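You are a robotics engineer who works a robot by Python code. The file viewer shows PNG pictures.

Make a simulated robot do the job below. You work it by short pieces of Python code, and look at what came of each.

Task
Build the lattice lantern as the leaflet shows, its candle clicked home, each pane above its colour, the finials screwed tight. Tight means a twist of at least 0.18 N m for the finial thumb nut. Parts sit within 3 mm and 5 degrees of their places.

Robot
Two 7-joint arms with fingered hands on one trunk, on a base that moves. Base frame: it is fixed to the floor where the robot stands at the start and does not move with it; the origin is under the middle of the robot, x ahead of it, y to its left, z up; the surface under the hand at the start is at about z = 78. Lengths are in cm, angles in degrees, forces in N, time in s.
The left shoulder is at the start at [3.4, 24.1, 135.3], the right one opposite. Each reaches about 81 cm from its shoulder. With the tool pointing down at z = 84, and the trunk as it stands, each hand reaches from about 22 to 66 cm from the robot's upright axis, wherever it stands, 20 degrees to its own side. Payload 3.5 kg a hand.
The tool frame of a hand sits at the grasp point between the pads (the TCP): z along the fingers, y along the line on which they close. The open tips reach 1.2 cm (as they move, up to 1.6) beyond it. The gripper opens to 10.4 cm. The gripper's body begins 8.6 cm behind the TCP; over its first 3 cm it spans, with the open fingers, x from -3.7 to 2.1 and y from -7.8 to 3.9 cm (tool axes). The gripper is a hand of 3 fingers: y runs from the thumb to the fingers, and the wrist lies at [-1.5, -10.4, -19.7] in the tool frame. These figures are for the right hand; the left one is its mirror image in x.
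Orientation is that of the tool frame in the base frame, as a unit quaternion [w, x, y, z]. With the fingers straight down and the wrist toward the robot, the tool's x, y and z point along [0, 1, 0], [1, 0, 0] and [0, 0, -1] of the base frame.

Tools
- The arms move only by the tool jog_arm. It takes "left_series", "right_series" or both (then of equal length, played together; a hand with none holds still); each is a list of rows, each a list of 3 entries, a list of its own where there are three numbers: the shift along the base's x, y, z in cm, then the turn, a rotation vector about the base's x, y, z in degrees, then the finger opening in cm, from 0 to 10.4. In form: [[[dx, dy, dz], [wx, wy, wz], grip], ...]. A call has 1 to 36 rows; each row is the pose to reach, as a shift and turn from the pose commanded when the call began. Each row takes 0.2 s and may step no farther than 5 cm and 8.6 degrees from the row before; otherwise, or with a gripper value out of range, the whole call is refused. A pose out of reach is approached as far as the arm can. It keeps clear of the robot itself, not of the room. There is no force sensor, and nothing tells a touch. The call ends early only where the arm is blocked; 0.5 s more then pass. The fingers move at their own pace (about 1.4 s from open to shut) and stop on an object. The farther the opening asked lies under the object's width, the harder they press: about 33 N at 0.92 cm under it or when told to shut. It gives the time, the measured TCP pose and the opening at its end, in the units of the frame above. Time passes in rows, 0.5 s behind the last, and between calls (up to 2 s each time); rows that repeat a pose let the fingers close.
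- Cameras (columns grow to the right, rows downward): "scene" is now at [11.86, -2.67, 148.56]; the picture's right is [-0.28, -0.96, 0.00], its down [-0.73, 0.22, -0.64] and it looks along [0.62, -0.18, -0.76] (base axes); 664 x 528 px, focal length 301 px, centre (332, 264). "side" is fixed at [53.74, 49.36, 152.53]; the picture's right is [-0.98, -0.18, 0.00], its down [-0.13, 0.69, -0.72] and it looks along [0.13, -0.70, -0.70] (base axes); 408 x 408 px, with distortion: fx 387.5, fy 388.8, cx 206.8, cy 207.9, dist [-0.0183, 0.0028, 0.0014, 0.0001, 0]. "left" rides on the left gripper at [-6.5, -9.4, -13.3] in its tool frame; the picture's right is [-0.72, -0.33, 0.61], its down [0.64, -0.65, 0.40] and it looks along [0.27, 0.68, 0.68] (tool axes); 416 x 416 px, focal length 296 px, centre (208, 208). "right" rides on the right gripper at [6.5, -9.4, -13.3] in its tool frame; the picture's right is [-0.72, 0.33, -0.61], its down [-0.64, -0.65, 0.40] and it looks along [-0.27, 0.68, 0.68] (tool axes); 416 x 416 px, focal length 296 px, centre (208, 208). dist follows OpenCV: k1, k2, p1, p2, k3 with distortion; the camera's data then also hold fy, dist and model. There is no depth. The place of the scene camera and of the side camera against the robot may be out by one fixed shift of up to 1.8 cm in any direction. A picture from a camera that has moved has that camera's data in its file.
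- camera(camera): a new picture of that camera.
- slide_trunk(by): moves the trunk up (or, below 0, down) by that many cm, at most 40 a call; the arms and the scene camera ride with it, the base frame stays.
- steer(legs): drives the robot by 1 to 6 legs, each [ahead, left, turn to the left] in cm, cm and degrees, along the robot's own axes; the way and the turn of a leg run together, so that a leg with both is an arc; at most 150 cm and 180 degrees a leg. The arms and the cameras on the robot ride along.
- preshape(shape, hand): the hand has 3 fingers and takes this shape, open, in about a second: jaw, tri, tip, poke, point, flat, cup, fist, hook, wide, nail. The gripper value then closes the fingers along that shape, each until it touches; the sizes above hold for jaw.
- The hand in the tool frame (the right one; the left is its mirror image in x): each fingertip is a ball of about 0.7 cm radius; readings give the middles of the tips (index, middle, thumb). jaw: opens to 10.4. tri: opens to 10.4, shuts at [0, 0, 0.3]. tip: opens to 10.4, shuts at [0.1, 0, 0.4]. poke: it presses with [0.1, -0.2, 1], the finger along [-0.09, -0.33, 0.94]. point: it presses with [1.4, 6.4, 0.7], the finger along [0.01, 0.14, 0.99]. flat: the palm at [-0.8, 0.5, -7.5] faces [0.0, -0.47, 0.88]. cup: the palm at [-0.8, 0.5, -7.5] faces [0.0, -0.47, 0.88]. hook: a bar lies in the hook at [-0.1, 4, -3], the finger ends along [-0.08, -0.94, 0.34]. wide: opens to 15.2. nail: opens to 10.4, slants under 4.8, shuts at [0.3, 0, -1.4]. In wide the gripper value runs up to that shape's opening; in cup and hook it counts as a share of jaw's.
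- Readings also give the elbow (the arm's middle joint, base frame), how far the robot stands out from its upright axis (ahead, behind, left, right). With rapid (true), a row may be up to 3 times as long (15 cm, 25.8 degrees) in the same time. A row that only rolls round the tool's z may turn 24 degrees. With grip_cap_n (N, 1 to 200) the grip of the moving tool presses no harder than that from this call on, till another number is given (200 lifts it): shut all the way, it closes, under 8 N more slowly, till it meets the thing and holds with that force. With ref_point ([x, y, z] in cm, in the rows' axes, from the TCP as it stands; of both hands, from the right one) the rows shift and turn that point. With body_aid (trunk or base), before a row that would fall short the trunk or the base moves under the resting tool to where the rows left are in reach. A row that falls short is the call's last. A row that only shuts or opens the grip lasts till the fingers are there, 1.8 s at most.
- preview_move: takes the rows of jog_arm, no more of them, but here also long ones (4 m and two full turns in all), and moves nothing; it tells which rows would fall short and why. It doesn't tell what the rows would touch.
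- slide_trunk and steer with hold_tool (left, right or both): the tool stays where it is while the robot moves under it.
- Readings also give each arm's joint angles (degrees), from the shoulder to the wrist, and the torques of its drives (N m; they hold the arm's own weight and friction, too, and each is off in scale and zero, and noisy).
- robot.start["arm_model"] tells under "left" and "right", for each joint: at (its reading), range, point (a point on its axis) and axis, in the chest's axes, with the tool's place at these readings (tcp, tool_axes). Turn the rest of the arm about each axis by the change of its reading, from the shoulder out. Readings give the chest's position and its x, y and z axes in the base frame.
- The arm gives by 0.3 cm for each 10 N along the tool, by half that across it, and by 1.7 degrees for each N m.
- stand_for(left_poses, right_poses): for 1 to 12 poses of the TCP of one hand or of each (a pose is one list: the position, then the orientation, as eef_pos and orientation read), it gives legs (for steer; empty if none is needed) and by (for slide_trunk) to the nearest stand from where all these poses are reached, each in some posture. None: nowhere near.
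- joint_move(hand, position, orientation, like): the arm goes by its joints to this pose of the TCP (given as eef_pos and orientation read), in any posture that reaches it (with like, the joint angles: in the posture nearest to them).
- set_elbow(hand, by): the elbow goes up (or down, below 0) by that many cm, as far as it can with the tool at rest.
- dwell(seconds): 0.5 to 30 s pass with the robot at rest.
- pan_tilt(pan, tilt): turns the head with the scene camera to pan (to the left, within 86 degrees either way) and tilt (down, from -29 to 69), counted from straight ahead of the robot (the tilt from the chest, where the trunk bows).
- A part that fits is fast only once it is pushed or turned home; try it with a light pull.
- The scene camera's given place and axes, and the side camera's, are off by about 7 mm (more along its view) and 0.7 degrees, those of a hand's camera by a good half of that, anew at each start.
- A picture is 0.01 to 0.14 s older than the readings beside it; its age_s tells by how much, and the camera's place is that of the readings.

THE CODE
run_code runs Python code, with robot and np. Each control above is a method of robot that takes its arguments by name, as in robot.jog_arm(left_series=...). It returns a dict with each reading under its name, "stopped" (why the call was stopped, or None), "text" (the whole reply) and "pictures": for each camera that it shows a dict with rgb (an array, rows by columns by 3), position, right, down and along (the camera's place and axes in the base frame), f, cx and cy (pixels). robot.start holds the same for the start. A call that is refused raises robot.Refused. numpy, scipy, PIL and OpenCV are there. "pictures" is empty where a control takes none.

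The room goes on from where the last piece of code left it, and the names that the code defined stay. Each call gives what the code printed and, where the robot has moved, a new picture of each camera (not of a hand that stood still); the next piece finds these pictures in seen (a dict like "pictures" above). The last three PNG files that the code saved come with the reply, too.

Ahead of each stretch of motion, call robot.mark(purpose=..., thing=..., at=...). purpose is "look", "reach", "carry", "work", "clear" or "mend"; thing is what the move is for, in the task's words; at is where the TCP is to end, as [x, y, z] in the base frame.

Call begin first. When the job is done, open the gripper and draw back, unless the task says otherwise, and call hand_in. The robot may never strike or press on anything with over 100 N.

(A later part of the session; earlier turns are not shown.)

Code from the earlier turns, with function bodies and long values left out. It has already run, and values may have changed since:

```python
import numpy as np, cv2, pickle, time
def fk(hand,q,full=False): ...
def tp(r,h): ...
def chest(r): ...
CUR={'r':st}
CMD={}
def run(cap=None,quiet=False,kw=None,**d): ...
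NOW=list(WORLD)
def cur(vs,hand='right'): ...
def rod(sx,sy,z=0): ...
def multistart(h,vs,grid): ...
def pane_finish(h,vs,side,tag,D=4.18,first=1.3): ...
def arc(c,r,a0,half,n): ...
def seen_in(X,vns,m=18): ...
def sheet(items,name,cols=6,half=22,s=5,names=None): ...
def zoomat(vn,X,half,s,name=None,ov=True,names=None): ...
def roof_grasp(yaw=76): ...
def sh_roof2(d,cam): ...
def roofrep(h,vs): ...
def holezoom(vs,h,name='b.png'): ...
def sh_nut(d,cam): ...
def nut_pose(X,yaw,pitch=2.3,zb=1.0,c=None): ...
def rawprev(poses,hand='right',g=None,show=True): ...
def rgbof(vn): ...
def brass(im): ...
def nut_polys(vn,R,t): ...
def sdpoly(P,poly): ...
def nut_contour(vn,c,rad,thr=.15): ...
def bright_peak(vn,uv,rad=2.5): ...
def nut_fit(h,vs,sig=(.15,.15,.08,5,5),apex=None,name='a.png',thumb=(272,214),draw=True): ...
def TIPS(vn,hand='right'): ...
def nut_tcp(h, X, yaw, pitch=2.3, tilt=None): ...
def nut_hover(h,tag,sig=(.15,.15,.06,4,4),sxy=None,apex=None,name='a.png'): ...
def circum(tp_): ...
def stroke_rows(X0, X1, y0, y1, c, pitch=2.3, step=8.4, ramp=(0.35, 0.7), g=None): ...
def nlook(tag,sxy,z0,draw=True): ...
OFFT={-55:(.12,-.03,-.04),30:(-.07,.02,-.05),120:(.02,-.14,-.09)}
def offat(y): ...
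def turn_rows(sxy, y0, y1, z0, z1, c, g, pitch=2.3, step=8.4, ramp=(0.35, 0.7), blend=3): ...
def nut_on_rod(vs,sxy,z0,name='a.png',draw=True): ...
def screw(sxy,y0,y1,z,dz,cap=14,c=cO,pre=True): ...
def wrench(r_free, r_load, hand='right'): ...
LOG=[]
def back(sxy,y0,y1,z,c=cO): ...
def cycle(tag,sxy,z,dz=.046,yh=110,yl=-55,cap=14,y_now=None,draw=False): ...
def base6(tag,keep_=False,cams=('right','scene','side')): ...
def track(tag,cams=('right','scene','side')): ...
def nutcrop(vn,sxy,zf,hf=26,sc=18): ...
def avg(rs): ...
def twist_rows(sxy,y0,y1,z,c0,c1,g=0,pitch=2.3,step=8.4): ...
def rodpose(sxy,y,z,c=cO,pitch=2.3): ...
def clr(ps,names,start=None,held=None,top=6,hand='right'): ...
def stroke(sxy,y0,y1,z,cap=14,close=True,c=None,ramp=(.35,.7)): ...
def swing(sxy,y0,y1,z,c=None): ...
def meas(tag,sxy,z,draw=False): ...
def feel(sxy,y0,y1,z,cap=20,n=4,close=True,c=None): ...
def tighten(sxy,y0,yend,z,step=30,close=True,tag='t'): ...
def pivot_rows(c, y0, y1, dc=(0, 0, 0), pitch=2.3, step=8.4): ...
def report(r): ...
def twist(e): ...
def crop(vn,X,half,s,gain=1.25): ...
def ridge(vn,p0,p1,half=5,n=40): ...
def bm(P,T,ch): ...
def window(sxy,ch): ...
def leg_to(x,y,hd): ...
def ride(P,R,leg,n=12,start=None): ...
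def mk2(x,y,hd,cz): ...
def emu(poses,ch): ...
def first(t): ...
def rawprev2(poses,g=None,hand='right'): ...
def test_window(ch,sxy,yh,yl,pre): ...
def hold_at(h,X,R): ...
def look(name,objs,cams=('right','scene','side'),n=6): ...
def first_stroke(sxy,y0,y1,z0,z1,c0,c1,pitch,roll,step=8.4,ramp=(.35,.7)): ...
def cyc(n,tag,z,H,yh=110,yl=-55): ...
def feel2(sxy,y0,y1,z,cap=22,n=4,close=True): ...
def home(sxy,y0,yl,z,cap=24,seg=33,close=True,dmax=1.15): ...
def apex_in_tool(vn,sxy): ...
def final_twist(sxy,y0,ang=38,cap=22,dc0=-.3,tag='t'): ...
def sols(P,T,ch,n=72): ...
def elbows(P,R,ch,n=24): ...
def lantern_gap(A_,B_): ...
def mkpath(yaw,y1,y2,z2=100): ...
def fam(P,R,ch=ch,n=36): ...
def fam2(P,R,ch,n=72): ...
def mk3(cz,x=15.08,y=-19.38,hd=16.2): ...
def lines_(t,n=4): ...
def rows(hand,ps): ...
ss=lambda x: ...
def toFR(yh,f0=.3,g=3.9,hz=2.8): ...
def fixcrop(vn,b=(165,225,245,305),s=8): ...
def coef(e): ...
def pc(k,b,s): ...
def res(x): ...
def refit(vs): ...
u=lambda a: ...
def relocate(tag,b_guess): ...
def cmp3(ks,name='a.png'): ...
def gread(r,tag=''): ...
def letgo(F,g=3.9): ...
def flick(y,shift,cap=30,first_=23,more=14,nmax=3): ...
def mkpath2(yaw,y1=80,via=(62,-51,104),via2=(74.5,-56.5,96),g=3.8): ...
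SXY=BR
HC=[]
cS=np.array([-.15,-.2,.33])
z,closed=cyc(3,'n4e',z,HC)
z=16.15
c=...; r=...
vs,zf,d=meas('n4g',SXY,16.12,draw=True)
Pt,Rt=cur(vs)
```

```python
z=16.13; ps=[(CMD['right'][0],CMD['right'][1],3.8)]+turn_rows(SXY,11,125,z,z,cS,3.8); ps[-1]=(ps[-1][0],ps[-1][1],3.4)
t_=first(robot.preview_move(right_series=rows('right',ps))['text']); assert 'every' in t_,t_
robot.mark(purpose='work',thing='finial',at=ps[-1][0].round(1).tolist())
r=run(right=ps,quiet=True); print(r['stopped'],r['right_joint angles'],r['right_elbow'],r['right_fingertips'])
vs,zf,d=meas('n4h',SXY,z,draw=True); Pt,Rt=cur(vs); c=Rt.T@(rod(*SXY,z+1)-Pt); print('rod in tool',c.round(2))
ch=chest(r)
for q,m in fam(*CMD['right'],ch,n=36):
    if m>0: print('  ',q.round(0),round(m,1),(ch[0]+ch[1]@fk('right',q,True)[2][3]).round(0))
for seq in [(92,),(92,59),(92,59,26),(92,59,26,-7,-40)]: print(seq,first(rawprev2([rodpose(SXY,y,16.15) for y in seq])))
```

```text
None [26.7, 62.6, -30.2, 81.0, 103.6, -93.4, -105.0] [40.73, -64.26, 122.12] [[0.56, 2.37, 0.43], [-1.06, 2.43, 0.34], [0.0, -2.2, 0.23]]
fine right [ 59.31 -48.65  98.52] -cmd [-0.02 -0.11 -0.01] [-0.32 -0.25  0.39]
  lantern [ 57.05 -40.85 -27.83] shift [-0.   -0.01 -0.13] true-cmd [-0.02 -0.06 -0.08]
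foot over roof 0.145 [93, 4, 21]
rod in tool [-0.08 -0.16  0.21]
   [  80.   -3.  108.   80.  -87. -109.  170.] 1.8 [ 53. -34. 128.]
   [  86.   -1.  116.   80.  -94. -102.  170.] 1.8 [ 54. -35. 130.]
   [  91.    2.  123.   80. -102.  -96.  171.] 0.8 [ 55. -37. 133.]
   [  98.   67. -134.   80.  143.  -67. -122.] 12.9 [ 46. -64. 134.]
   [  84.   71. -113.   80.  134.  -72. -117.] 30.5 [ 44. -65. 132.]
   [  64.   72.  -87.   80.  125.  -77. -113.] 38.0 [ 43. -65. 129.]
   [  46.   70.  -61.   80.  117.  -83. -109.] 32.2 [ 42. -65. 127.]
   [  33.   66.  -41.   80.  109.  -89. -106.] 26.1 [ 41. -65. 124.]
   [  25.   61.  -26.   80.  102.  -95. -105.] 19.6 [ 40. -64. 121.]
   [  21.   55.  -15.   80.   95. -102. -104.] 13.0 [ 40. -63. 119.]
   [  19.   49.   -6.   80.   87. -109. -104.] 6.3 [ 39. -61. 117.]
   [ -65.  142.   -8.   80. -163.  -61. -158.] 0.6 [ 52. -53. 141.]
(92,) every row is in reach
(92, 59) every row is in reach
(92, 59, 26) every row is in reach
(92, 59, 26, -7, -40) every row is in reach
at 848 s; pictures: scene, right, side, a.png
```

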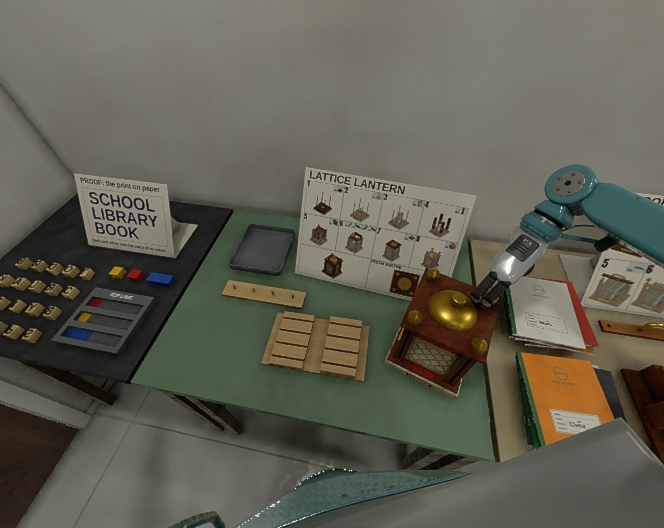

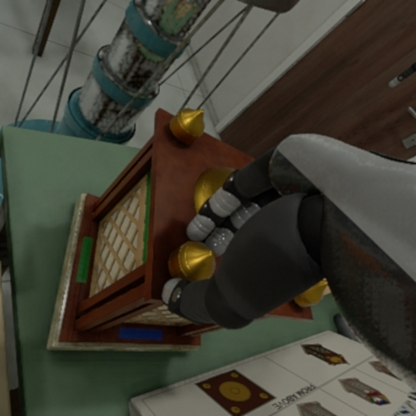

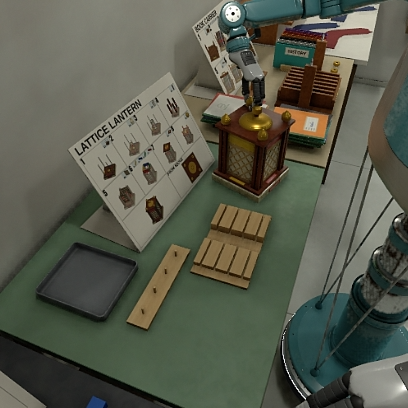

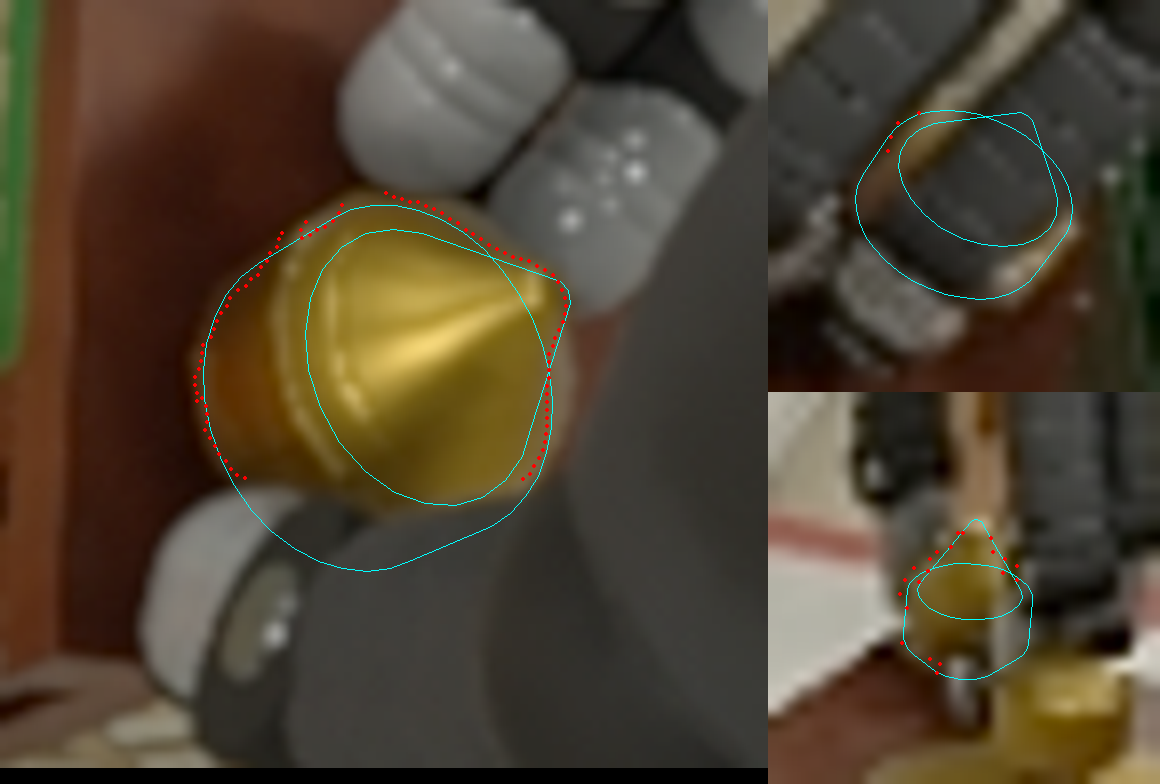

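```python
OFFT.update({125:(-.03,-.06,-.02),110:(-.06,-.06,.03)}); cS=np.array([-.2,-.2,.33]); z=16.13
def feel3(y0,y1,z,cap=20,n=5,shift=(0,0,0)):
    ys=np.linspace(y0,y1,n+1); P0,R0=CMD['right']; Pc=P0+R0@np.array(shift,float); F=0
    for i in range(n):
        sv=CMD['right']
        if i==0: CMD['right']=(Pc,R0)
        ps=([(Pc,R0,0),(Pc,R0,0)] if i==0 else [])+turn_rows(SXY,ys[i],ys[i+1],z,z,cS,0,blend=4,ramp=(.6,)); CMD['right']=sv
        t_=first(robot.preview_move(right_series=rows('right',ps))['text'])
        if 'every' not in t_: print(t_); return 'end',ys[i],F
        r=run(right=ps,cap=cap,quiet=True); c,rad,f,T,F=gread(r,'yaw %.0f'%ys[i+1])
        if f[2][0]<-.25: return 'seat',ys[i+1],F
        if r['stopped'] or not(-.6<c[0]<.25) or rad<1.5: return 'off',ys[i+1],F
    return 'free',y1,F
res_,y,F=feel3(125,-45,z,shift=(.1,0,-.08)); print(res_,y,CUR['r']['right_joint angles'])
if res_!='free': letgo(F)
```

```text
yaw 91 t 850.3 centre [-0.29 -0.26] R 1.73 w 1.30 [[0.8, 1.08, 0.36], [-1.12, 1.25, 0.39], [-0.01, -1.97, 0.28]] T -0.06 side -3.5 lag [ 0.08  0.16 -0.01] J6 -61.9 None
yaw 57 t 851.7 centre [-0.6  -0.38] R 1.71 w 1.31 [[0.42, 0.99, 0.37], [-1.12, 1.25, 0.39], [-0.02, -1.98, 0.28]] T 0.02 side -3.3 lag [ 0.21  0.19 -0.05] J6 -16.0 None
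off 57.0 [-18.9, 96.3, -19.6, 109.7, 125.2, -16.0, -57.1]
open t 852.5 centre [-0.46 -0.37] R 1.97 w 2.02 [[0.3, 1.45, 0.56], [-1.09, 1.5, 0.43], [0.04, -2.28, 0.23]] T -0.16 side 1.0 lag [ 0.06  0.07 -0.05] J6 -15.5 None
at 852 s; pictures: scene, right, side
```

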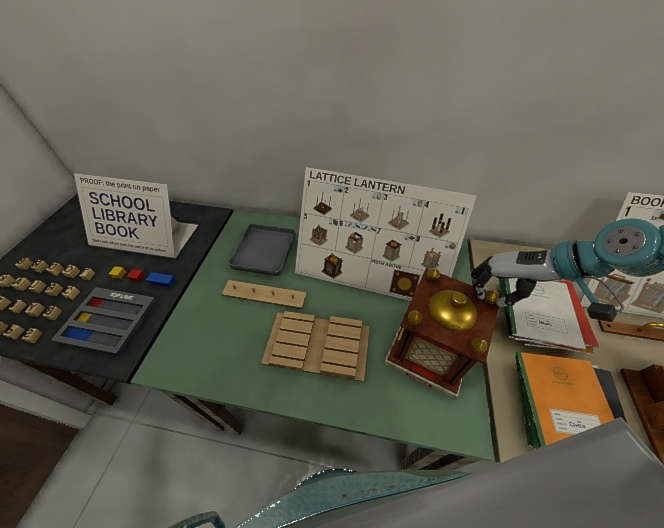

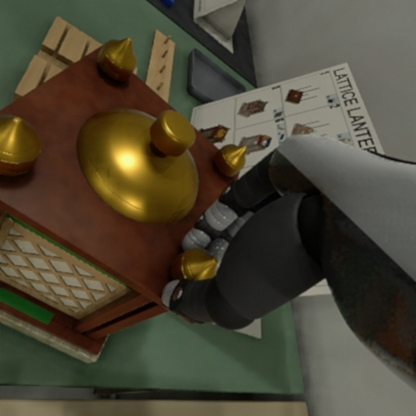

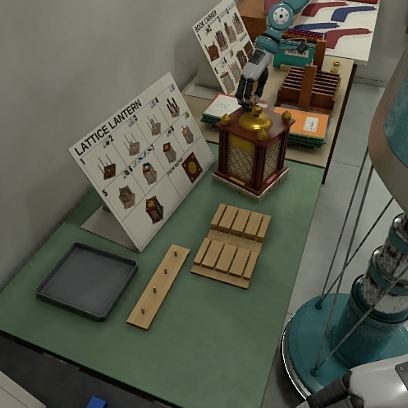

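```python
vs,zf,d=meas('n4i',SXY,z,draw=True); Pt,Rt=cur(vs); c=Rt.T@(rod(*SXY,z+1)-Pt); print('rod in tool',c.round(2),apex_in_tool(vs[0],SXY)); cmp3(['n4f_right','n4h_right','n4i_right'],'b.png')
cS=np.array([-.14,-.2,.33]); OFFT[57]=tuple((Pt-CMD['right'][0]).round(2)); print(OFFT)
P0,R0=CMD['right']; Pc=P0+R0@(c-[-.14,-.2,.35]); CMD['right']=(Pc,R0); ps=[(Pc,R0,3.2),(Pc,R0,0),(Pc,R0,0)]+turn_rows(SXY,57,-55,z,z,cS,0,blend=4); CMD['right']=(P0,R0)
print(Pc-P0,first(robot.preview_move(right_series=rows('right',ps))['text']))
```

```text
fine right [ 59.16 -48.39  98.55] -cmd [-0.08 -0.11  0.01] [-0.05 -0.1   0.24]
  lantern [ 57.05 -40.85 -27.83] shift [-0.   -0.03 -0.21] true-cmd [-0.08  0.06  0.01]
foot over roof 0.044 [62, 29, 14]
rod in tool [-0.5  -0.23  0.29] (array([218.9, 263.2]), array([-0.71, -0.28,  0.37]))
{30: (-0.05, 0.04, 0.05), -55: (0.09, 0.1, 0.07), 110: (-0.06, -0.06, 0.03), 125: (-0.03, -0.06, -0.02), 57: (np.float64(-0.08), np.float64(0.06), np.float64(0.01))}
[ 0.28 -0.22  0.06] every row is in reach
at 853 s; pictures: scene, right, side, a.png, b.png
```

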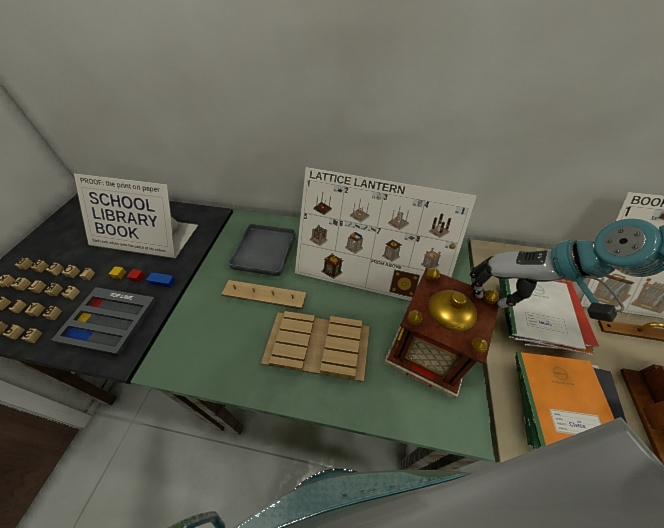

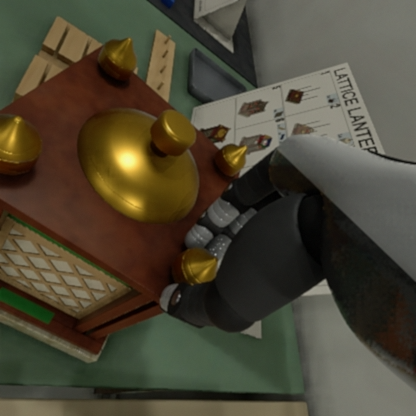

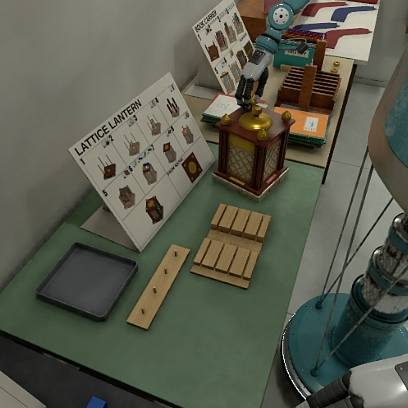

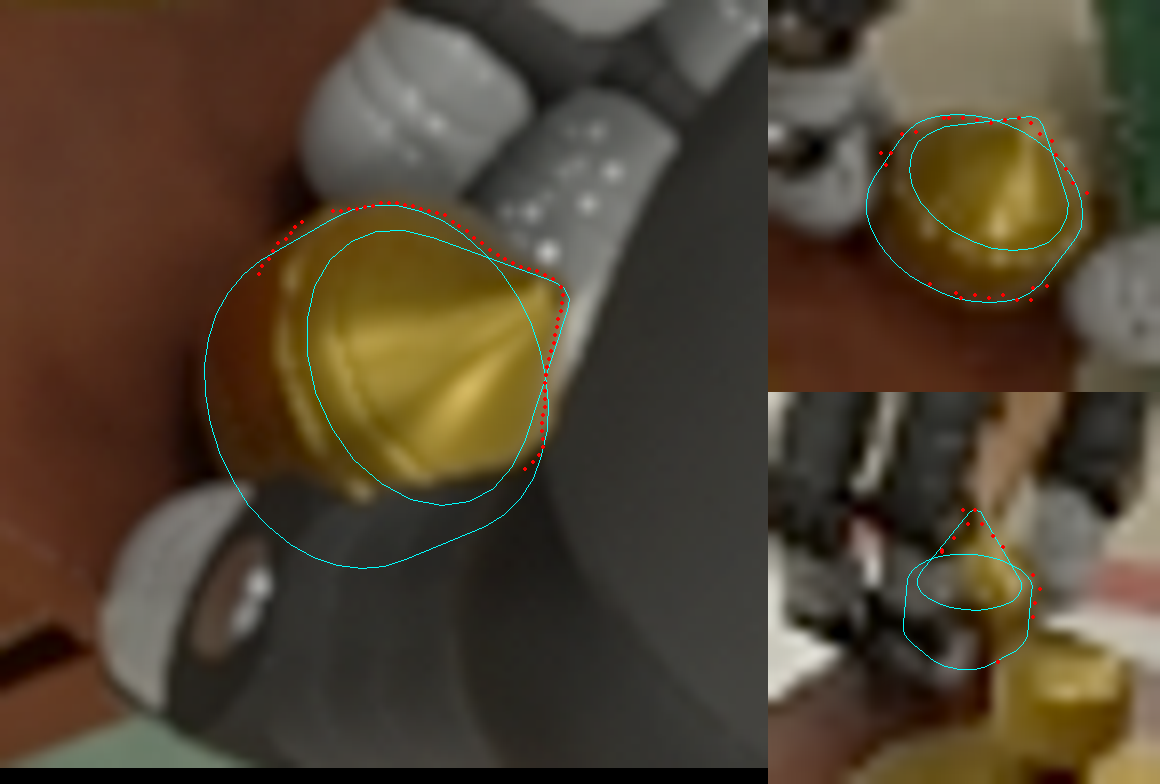

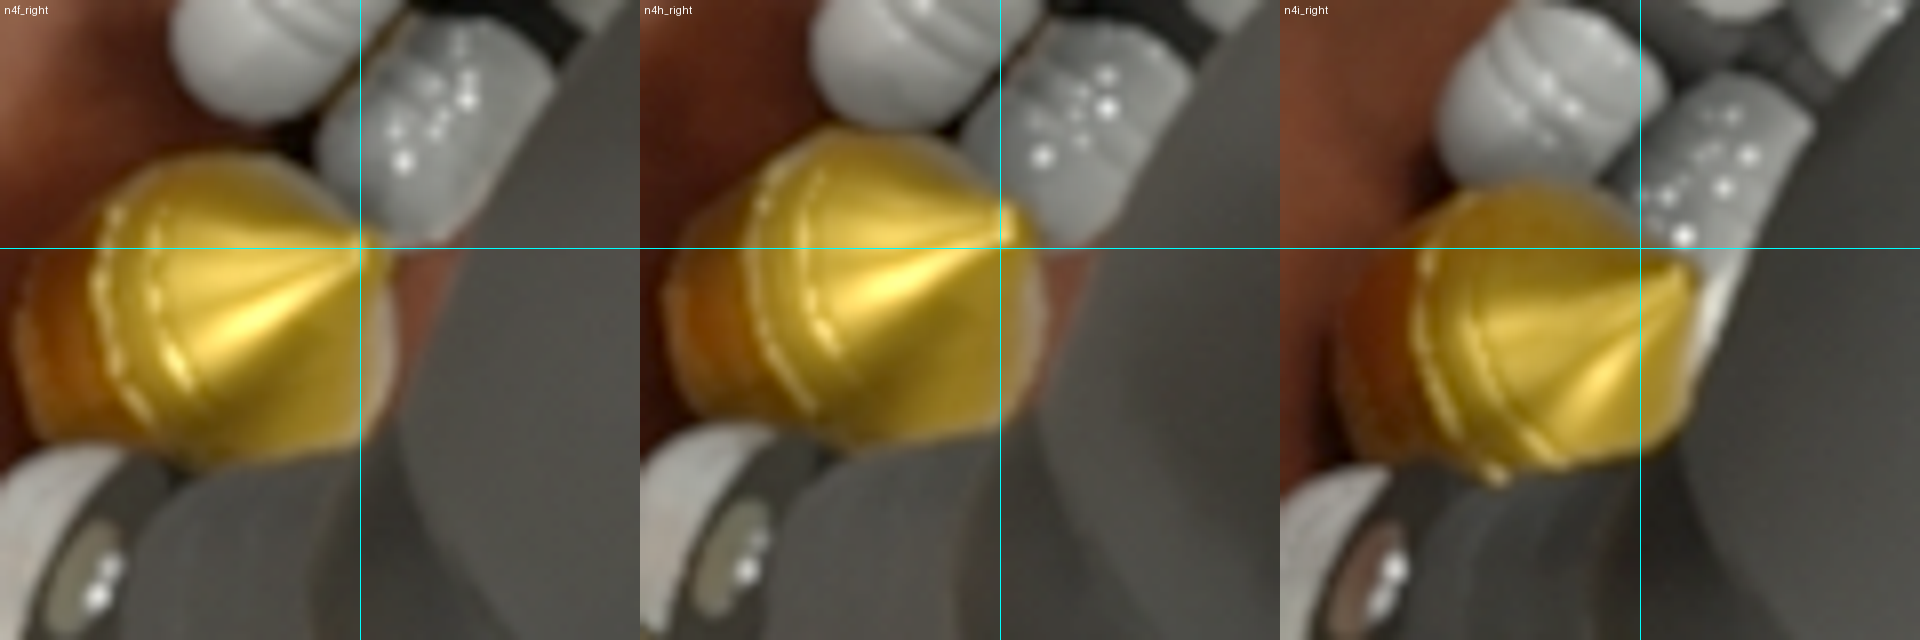

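```python
robot.mark(purpose='work',thing='finial',at=ps[-1][0].round(1).tolist())
r=run(right=ps,cap=14,quiet=True); c,rad,f,T,F=gread(r,'stroke'); print(r['right_joint angles'],r['right_elbow'])
if not r['stopped'] and -.62<c[0]<.3 and f[2][0]>-.25:
    r=swing(SXY,-55,120,z); print(r['right_joint angles'],r['right_elbow'],r['right_fingertips'])
    vs,zf,d=meas('n4j',SXY,z,draw=True); Pt,Rt=cur(vs); c=Rt.T@(rod(*SXY,z+1)-Pt); print('rod in tool',c.round(2),apex_in_tool(vs[0],SXY)); cmp3(['n4f_right','n4h_right','n4j_right'],'b.png')
```

```text
stroke t 859.3 centre [-0.21 -0.24] R 1.77 w 1.71 [[0.62, 1.32, 0.39], [-1.2, 1.23, 0.43], [0.09, -1.99, 0.36]] T 0.09 side -3.0 lag [-0.05 -0.02 -0.18] J6 -102.1 None
[39.8, 69.4, -67.1, 125.3, 29.1, -102.1, 126.7] [41.39, -65.37, 125.08]
[38.1, 70.9, -51.6, 83.0, 115.6, -81.4, -104.5] [40.82, -66.14, 125.9] [[0.65, 2.42, 0.39], [-1.11, 2.27, 0.39], [0.02, -2.58, 0.28]]
fine right [ 59.38 -48.59  98.74] -cmd [ 0.09 -0.07  0.16] [ 0.05 -0.18  0.4 ]
  lantern [ 57.05 -40.85 -27.83] shift [ 0.01 -0.01  0.07] true-cmd [-0.06 -0.    0.02]
foot over roof 0.135 [89, 5, 15]
rod in tool [-0.13 -0.26  0.35] (array([207. , 257.6]), array([ 0.09, -0.47,  0.42]))
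at 866 s; pictures: scene, right, side, a.png, b.png
```

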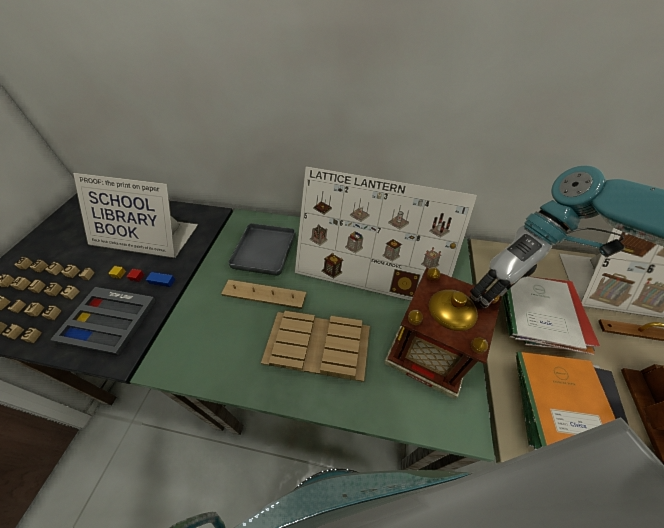

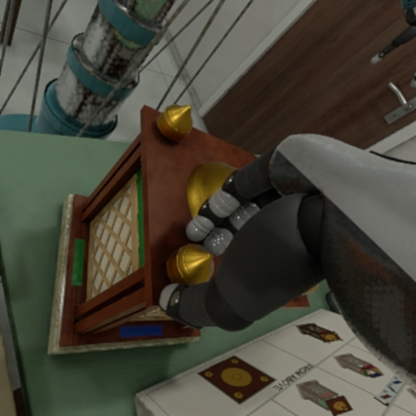

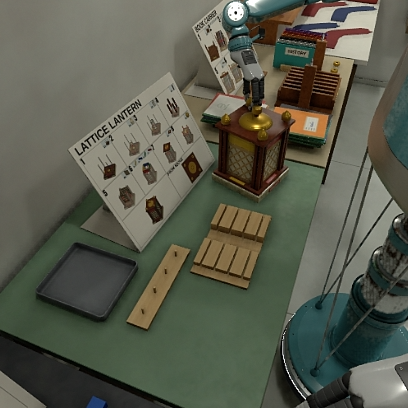

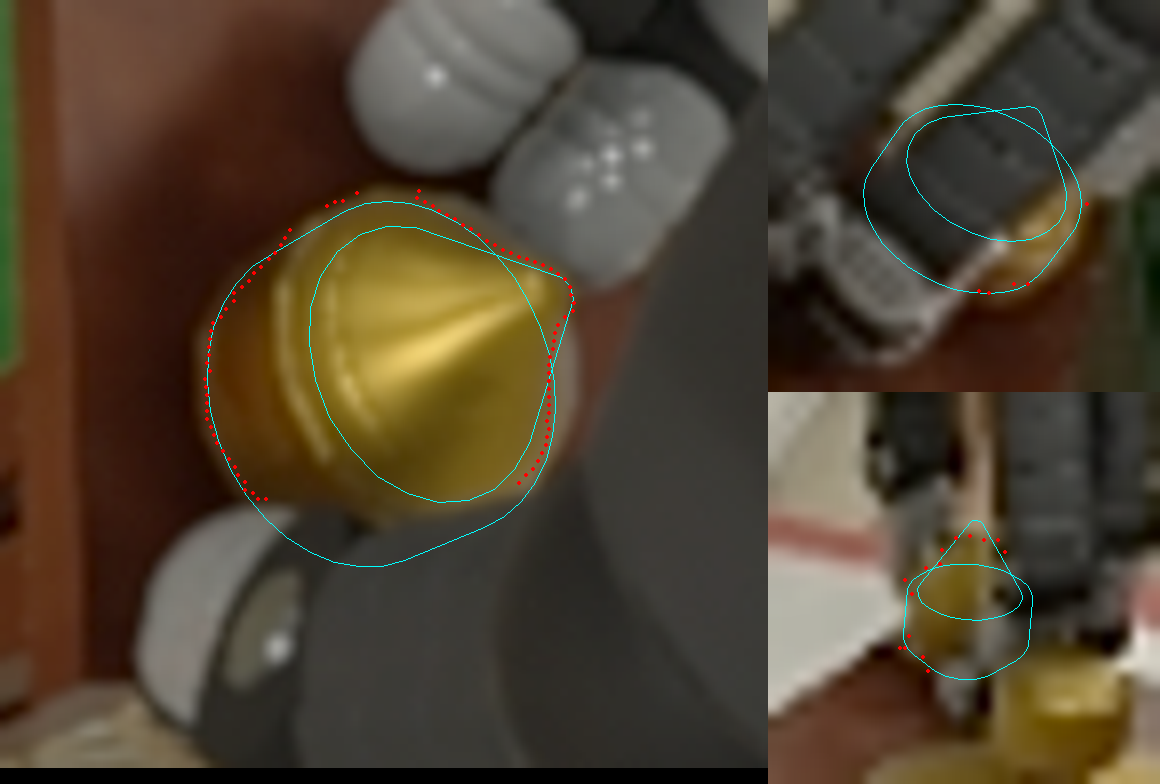

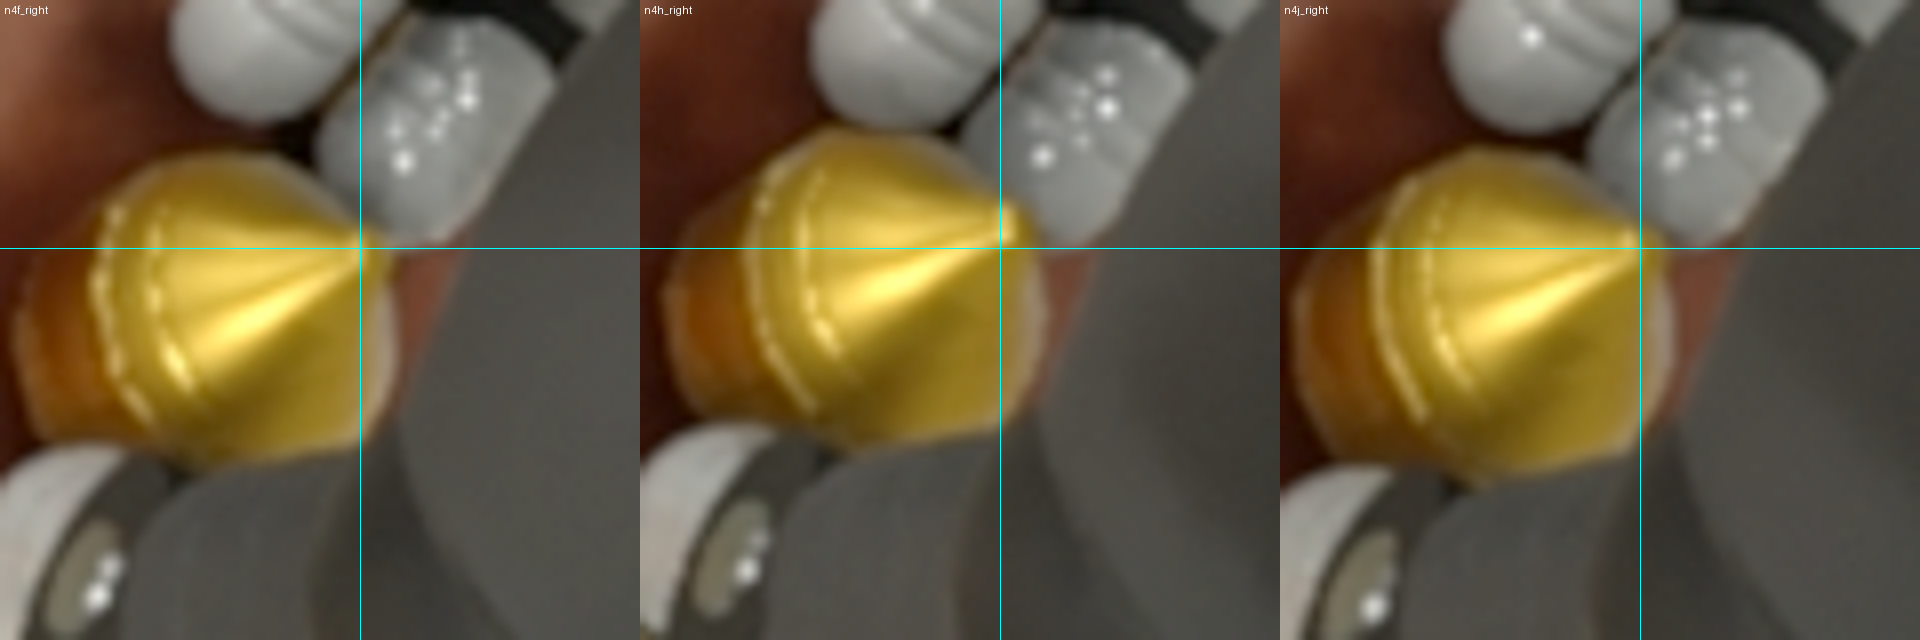

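```python
OFFT.update({120:(-.06,-.03,.02),57:(-.06,.03,.03)}); cS=np.array([-.16,-.22,.33])
res_,y,F=feel3(120,0,z,cap=17,n=4,shift=(.1,0,0)); print(res_,y,CUR['r']['right_joint angles'],CUR['r']['right_elbow'])
_=crop(look('n4k',NOW,cams=('right',))[0],rod(*SXY,17.3),45,9).save('a.png')
```

```text
yaw 90 t 867.3 centre [-0.22 -0.23] R 1.72 w 1.71 [[0.69, 1.22, 0.37], [-1.18, 1.19, 0.49], [-0.17, -1.95, 0.28]] T -0.07 side 0.3 lag [ 0.06  0.   -0.15] J6 -54.0 None
yaw 60 t 868.7 centre [-0.12 -0.2 ] R 1.75 w 1.71 [[0.77, 1.3, 0.44], [-1.18, 1.19, 0.49], [-0.17, -1.95, 0.28]] T 0.08 side 0.1 lag [0.05 0.02 0.02] J6 -23.6 None
yaw 30 t 870.0 centre [-0.12 -0.22] R 1.76 w 1.62 [[0.77, 1.3, 0.44], [-1.18, 1.19, 0.49], [0.02, -1.97, 0.32]] T 0.12 side -0.1 lag [ 0.14 -0.11 -0.1 ] J6 -20.7 None
yaw 0 t 871.4 centre [-0.11 -0.22] R 1.76 w 1.63 [[0.77, 1.3, 0.44], [-1.15, 1.2, 0.25], [0.02, -1.97, 0.32]] T -0.08 side 0.3 lag [-0.02 -0.04 -0.  ] J6 -50.8 None
free 0 [27.6, 89.7, -65.1, 129.1, 15.6, -50.8, 90.3] [35.54, -69.96, 133.0]
fine right [ 59.66 -48.64  98.55] -cmd [-0.02 -0.07  0.03] [-0.07  0.19  0.16]
at 871 s; pictures: scene, right, side, a.png
```

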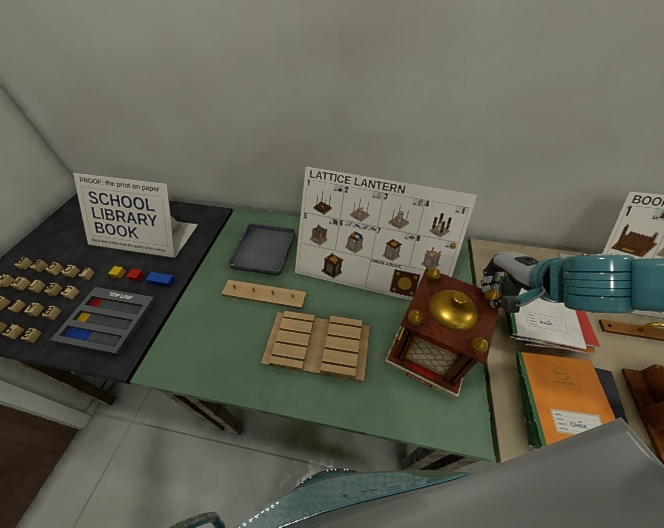

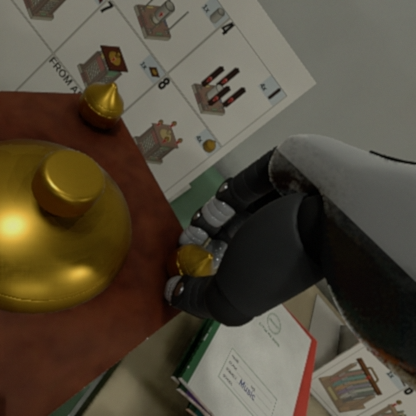

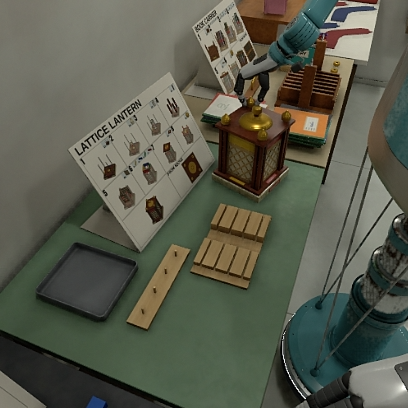

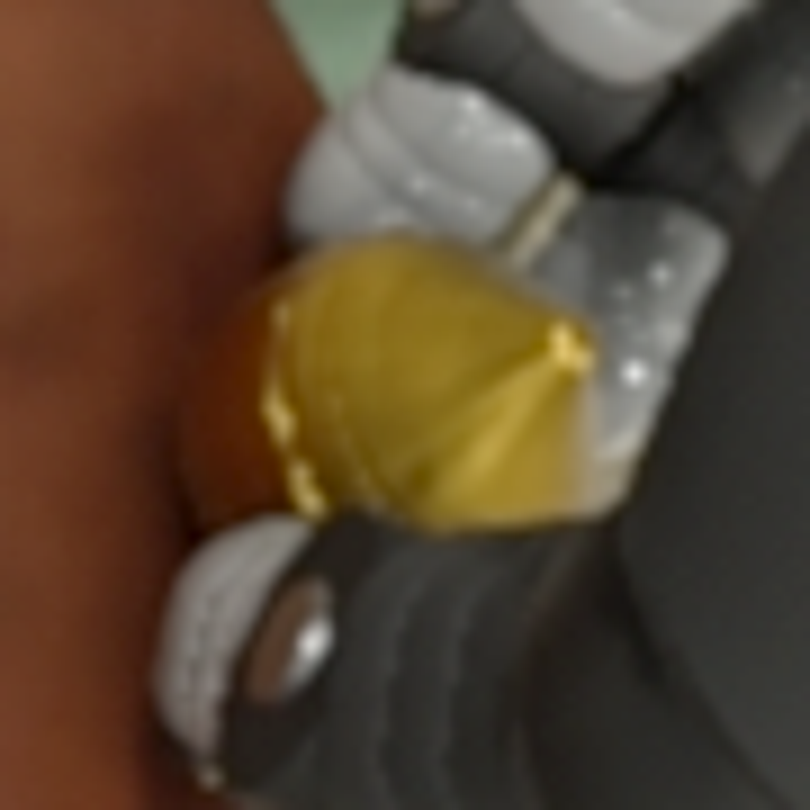

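```python
def feel4(y0,y1,z,n):
    ys=np.linspace(y0,y1,n+1); F=0
    for i in range(n):
        ps=turn_rows(SXY,ys[i],ys[i+1],z,z,cS,0,blend=4,ramp=(.6,)); t_=first(robot.preview_move(right_series=rows('right',ps))['text'])
        if 'every' not in t_: print(t_); return 'end',ys[i],F
        r=run(right=ps,quiet=True); c,rad,f,T,F=gread(r,'yaw %.0f'%ys[i+1])
        if f[2][0]<-.25: return 'seat',ys[i+1],F
        if r['stopped'] or not(-.6<c[0]<.25) or rad<1.5: return 'off',ys[i+1],F
    return 'free',y1,F
res_,y,F=feel4(0,-60,z,2); print(res_,y,CUR['r']['right_joint angles'],CUR['r']['right_elbow'])
```

```text
yaw -30 t 872.9 centre [-0.15 -0.2 ] R 1.65 w 1.63 [[0.5, 1.31, 0.44], [-1.05, 1.18, 0.46], [-0.08, -1.85, 0.34]] T 0.01 side -1.1 lag [ 0.05 -0.07  0.01] J6 -81.7 None
yaw -60 t 874.3 centre [-0.3  -0.28] R 1.71 w 1.56 [[0.59, 1.19, 0.33], [-1.02, 1.28, 0.34], [0.15, -1.93, 0.21]] T 0.16 side -6.0 lag [ 0.22 -0.02  0.02] J6 -106.0 None
free -60 [36.2, 66.5, -61.6, 123.3, 29.4, -106.0, 128.3] [40.92, -64.81, 123.93]
at 874 s; pictures: scene, right, side
```

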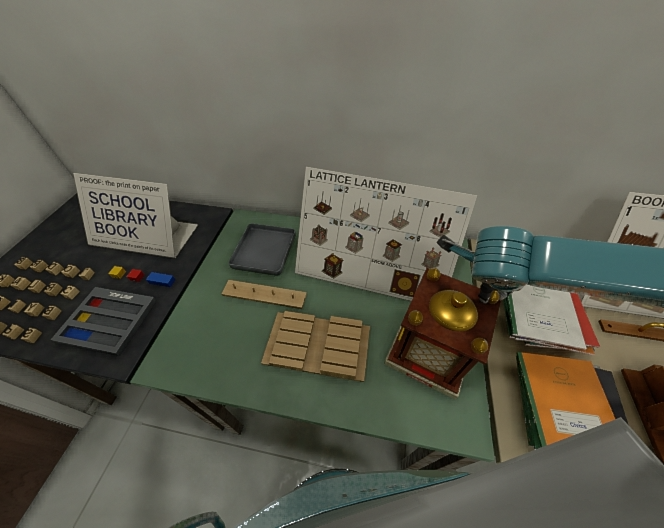

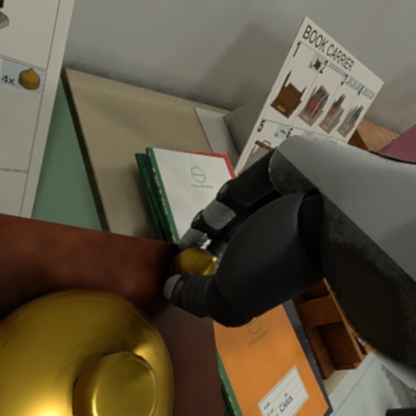

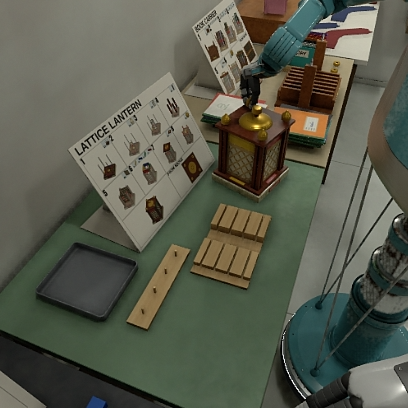

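```python
OFFT.update({145:(-.02,-.05,.02)}); cS=np.array([-.16,-.22,.33])
ps=[(CMD['right'][0],CMD['right'][1],3.8)]+turn_rows(SXY,-60,145,z,z,cS,3.8); ps[-1]=(ps[-1][0],ps[-1][1],3.3)
t_=first(robot.preview_move(right_series=rows('right',ps))['text']); print(len(ps),t_); assert 'every' in t_
c_=clr(ps[-8:],[n for n in NOW if n not in('base','RF')],start=(ps[-9][0],ps[-9][1],3.8),top=8)
robot.mark(purpose='work',thing='finial',at=ps[-1][0].round(1).tolist())
r=run(right=ps,quiet=True); print(r['stopped'],r['right_joint angles'],r['right_elbow'],r['right_fingertips'])
vs,zf,d=meas('n4l',SXY,z,draw=True); Pt,Rt=cur(vs); c=Rt.T@(rod(*SXY,z+1)-Pt); print('rod in tool',c.round(2),apex_in_tool(vs[0],SXY)); cmp3(['hBc_right','n4j_right','n4l_right'],'b.png')
```

```text
28 every row is in reach
clear: [('Q_BR', (1.23, 'thumb', 3)), ('PB', (1.49, 'fing', 1)), ('PR', (1.54, 'fing', 8)), ('LB', (5.49, 'fing', 1)), ('LR', (5.54, 'fing', 7)), ('NB', (5.7, 'fing', 7)), ('ND', (5.86, 'fing', 1)), ('Q_FR', (6.8, 'fing', 7))]
None [43.8, 62.9, -52.1, 77.5, 105.7, -98.7, -120.1] [43.44, -62.97, 124.19] [[0.64, 2.29, 0.27], [-1.13, 2.25, 0.36], [0.12, -2.11, 0.15]]
fine right [ 59.27 -48.66  98.51] -cmd [ 0.05 -0.02 -0.05] [ 0.18 -0.36 -0.17]
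  lantern [ 57.05 -40.85 -27.83] shift [-0.   -0.01 -0.19] true-cmd [-0.11  0.04  0.01]
foot over roof 0.162 [100, 3, 20]
rod in tool [-0.14 -0.34  0.32] (array([208.3, 257.3]), array([ 0.04, -0.41,  0.39]))
at 881 s; pictures: scene, right, side, a.png, b.png
```

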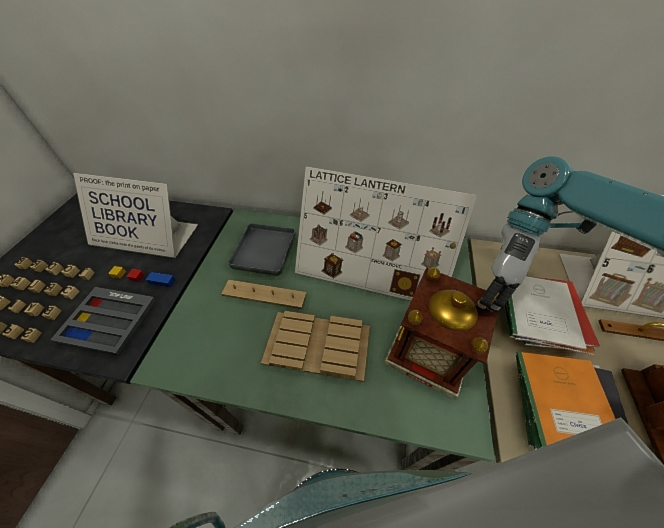

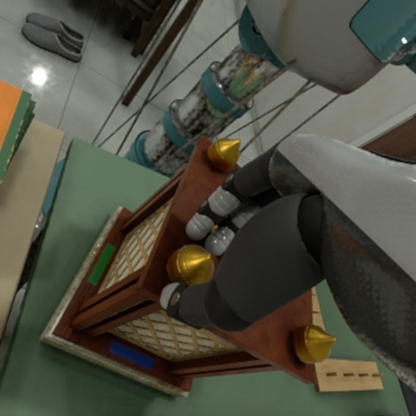

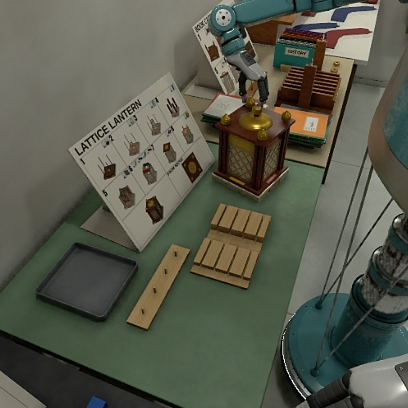

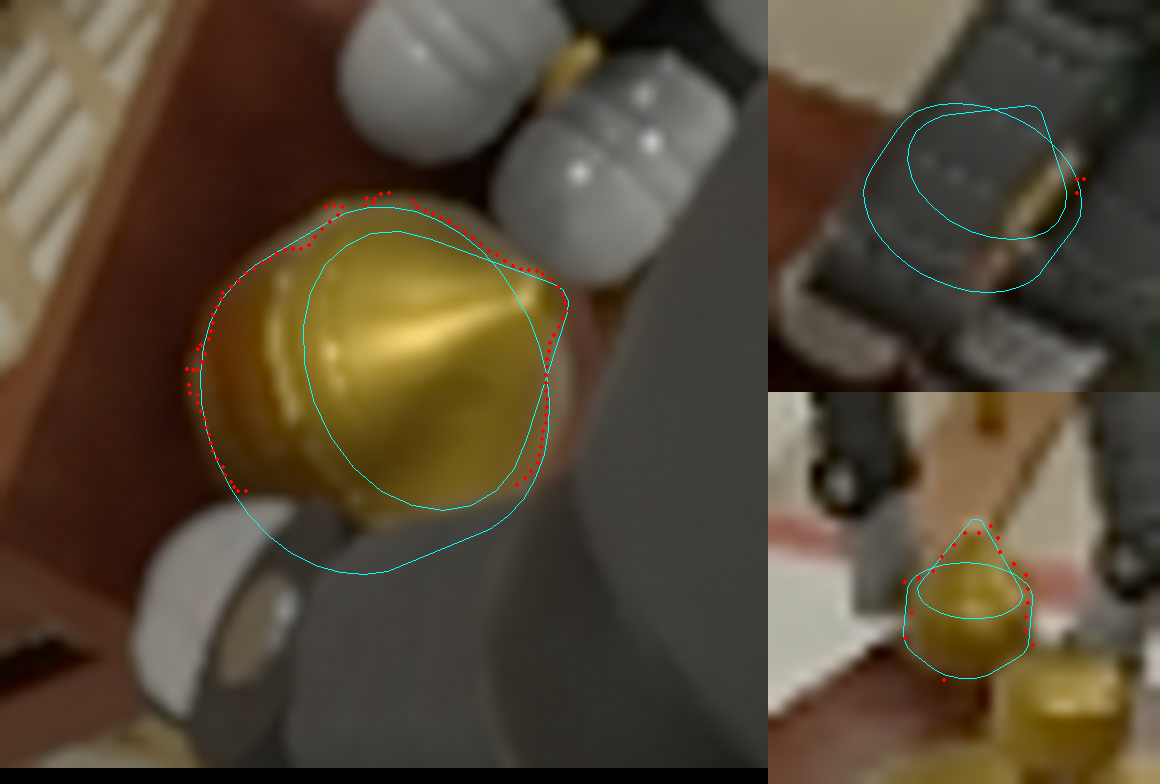

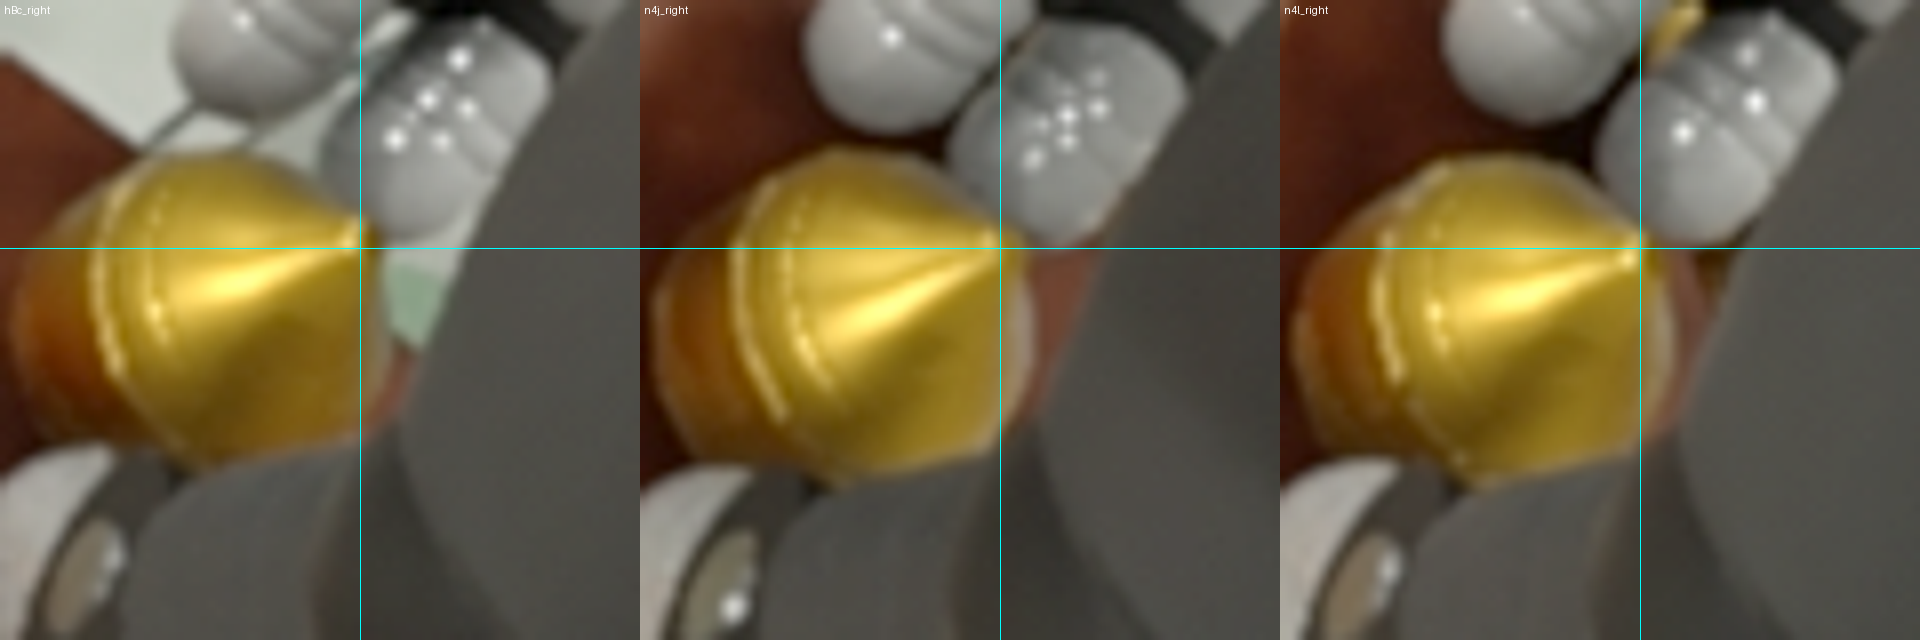

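```python
def flick2(y,shift,cap=30,first_=23,more=14,ymin=75):
    P0,R0=CMD['right']; Pc=P0+R0@np.array(shift,float); robot.mark(purpose='work',thing='finial',at=[float(x) for x in Pc.round(1)])
    r=run(right=[(Pc,R0,0),(Pc,R0,0)],cap=cap,quiet=True); c,rad,f,T,F=gread(r,'grip'); Ts=[]; state='bad grip'; nres=0
    if rad>1.54 and -.33<c[0]<.15 and abs(F)<5:
        a=first_
        while True:
            r=run(right=pivot_rows([c[0],c[1],.33],y,y-a,step=25),kw=dict(rapid=True),quiet=True); y-=a; c,rad,f,T,F=gread(r,'flick'); Ts.append(T+.008*F)
            res=f[2][0]<-.3; nres+=res
            if res and Ts[-1]>.27 and abs(r['right_joint angles'][5])>35: state='tight'; break
            if r['stopped'] or c[0]<-.62 or c[0]>.2 or f[2][0]<-.85 or f[0][1]<c[1]+.85 or rad<1.45 or abs(F)>9 or nres>=3: state='stop'; break
            a=more if res else first_
            if not res and y-a<ymin: return 'free',y,Ts,F
    letgo(F); return state,y,Ts,F
state,y,Ts,F=flick2(145,[.03,-.13,0]); print(state,y,np.round(Ts,2))
if state=='free':
    res_,y,F=feel4(y,y-120,z,4); print(res_,y)
    if res_!='free': letgo(F)
vs,d=track('n4m'); Pt,Rt=cur(vs); print('rod in tool',(Rt.T@(rod(*SXY,17.05)-Pt)).round(2),CUR['r']['right_joint angles'])
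```

```text
grip t 882.3 centre [ 0.15 -0.42] R 2.09 w 2.21 [[0.64, 1.61, 0.4], [-1.12, 1.24, 0.51], [0.01, -2.5, 0.28]] T 0.05 side -0.3 lag [ 0.05  0.14 -0.1 ] J6 -98.9 None
flick t 883.0 centre [-0.24  0.05] R 1.66 w 1.38 [[1.29, 0.69, 0.22], [-0.98, 1.53, 0.4], [-0.66, -1.56, 0.12]] T 0.15 side -5.5 lag [ 0.17 -0.01 -0.04] J6 -83.6 None
open t 883.9 centre [-0.16 -0.05] R 2.21 w 2.50 [[1.42, 1.5, 0.26], [-0.99, 2.0, 0.35], [-0.5, -2.24, 0.28]] T -0.01 side -0.4 lag [0.06 0.17 0.03] J6 -82.9 None
stop 122 [0.11]
fine right [ 59.05 -48.85  98.54] -cmd [-0.06  0.04 -0.02] [-0.23 -0.25  0.23]
  lantern [ 57.05 -40.85 -27.83] shift [-0.   -0.03 -0.16] true-cmd [-0.13  0.07 -0.07]
rod in tool [-0.48 -0.14  0.32] [37.0, 70.6, -50.1, 82.9, 114.3, -82.9, -105.7]
at 884 s; pictures: scene, right, side
```

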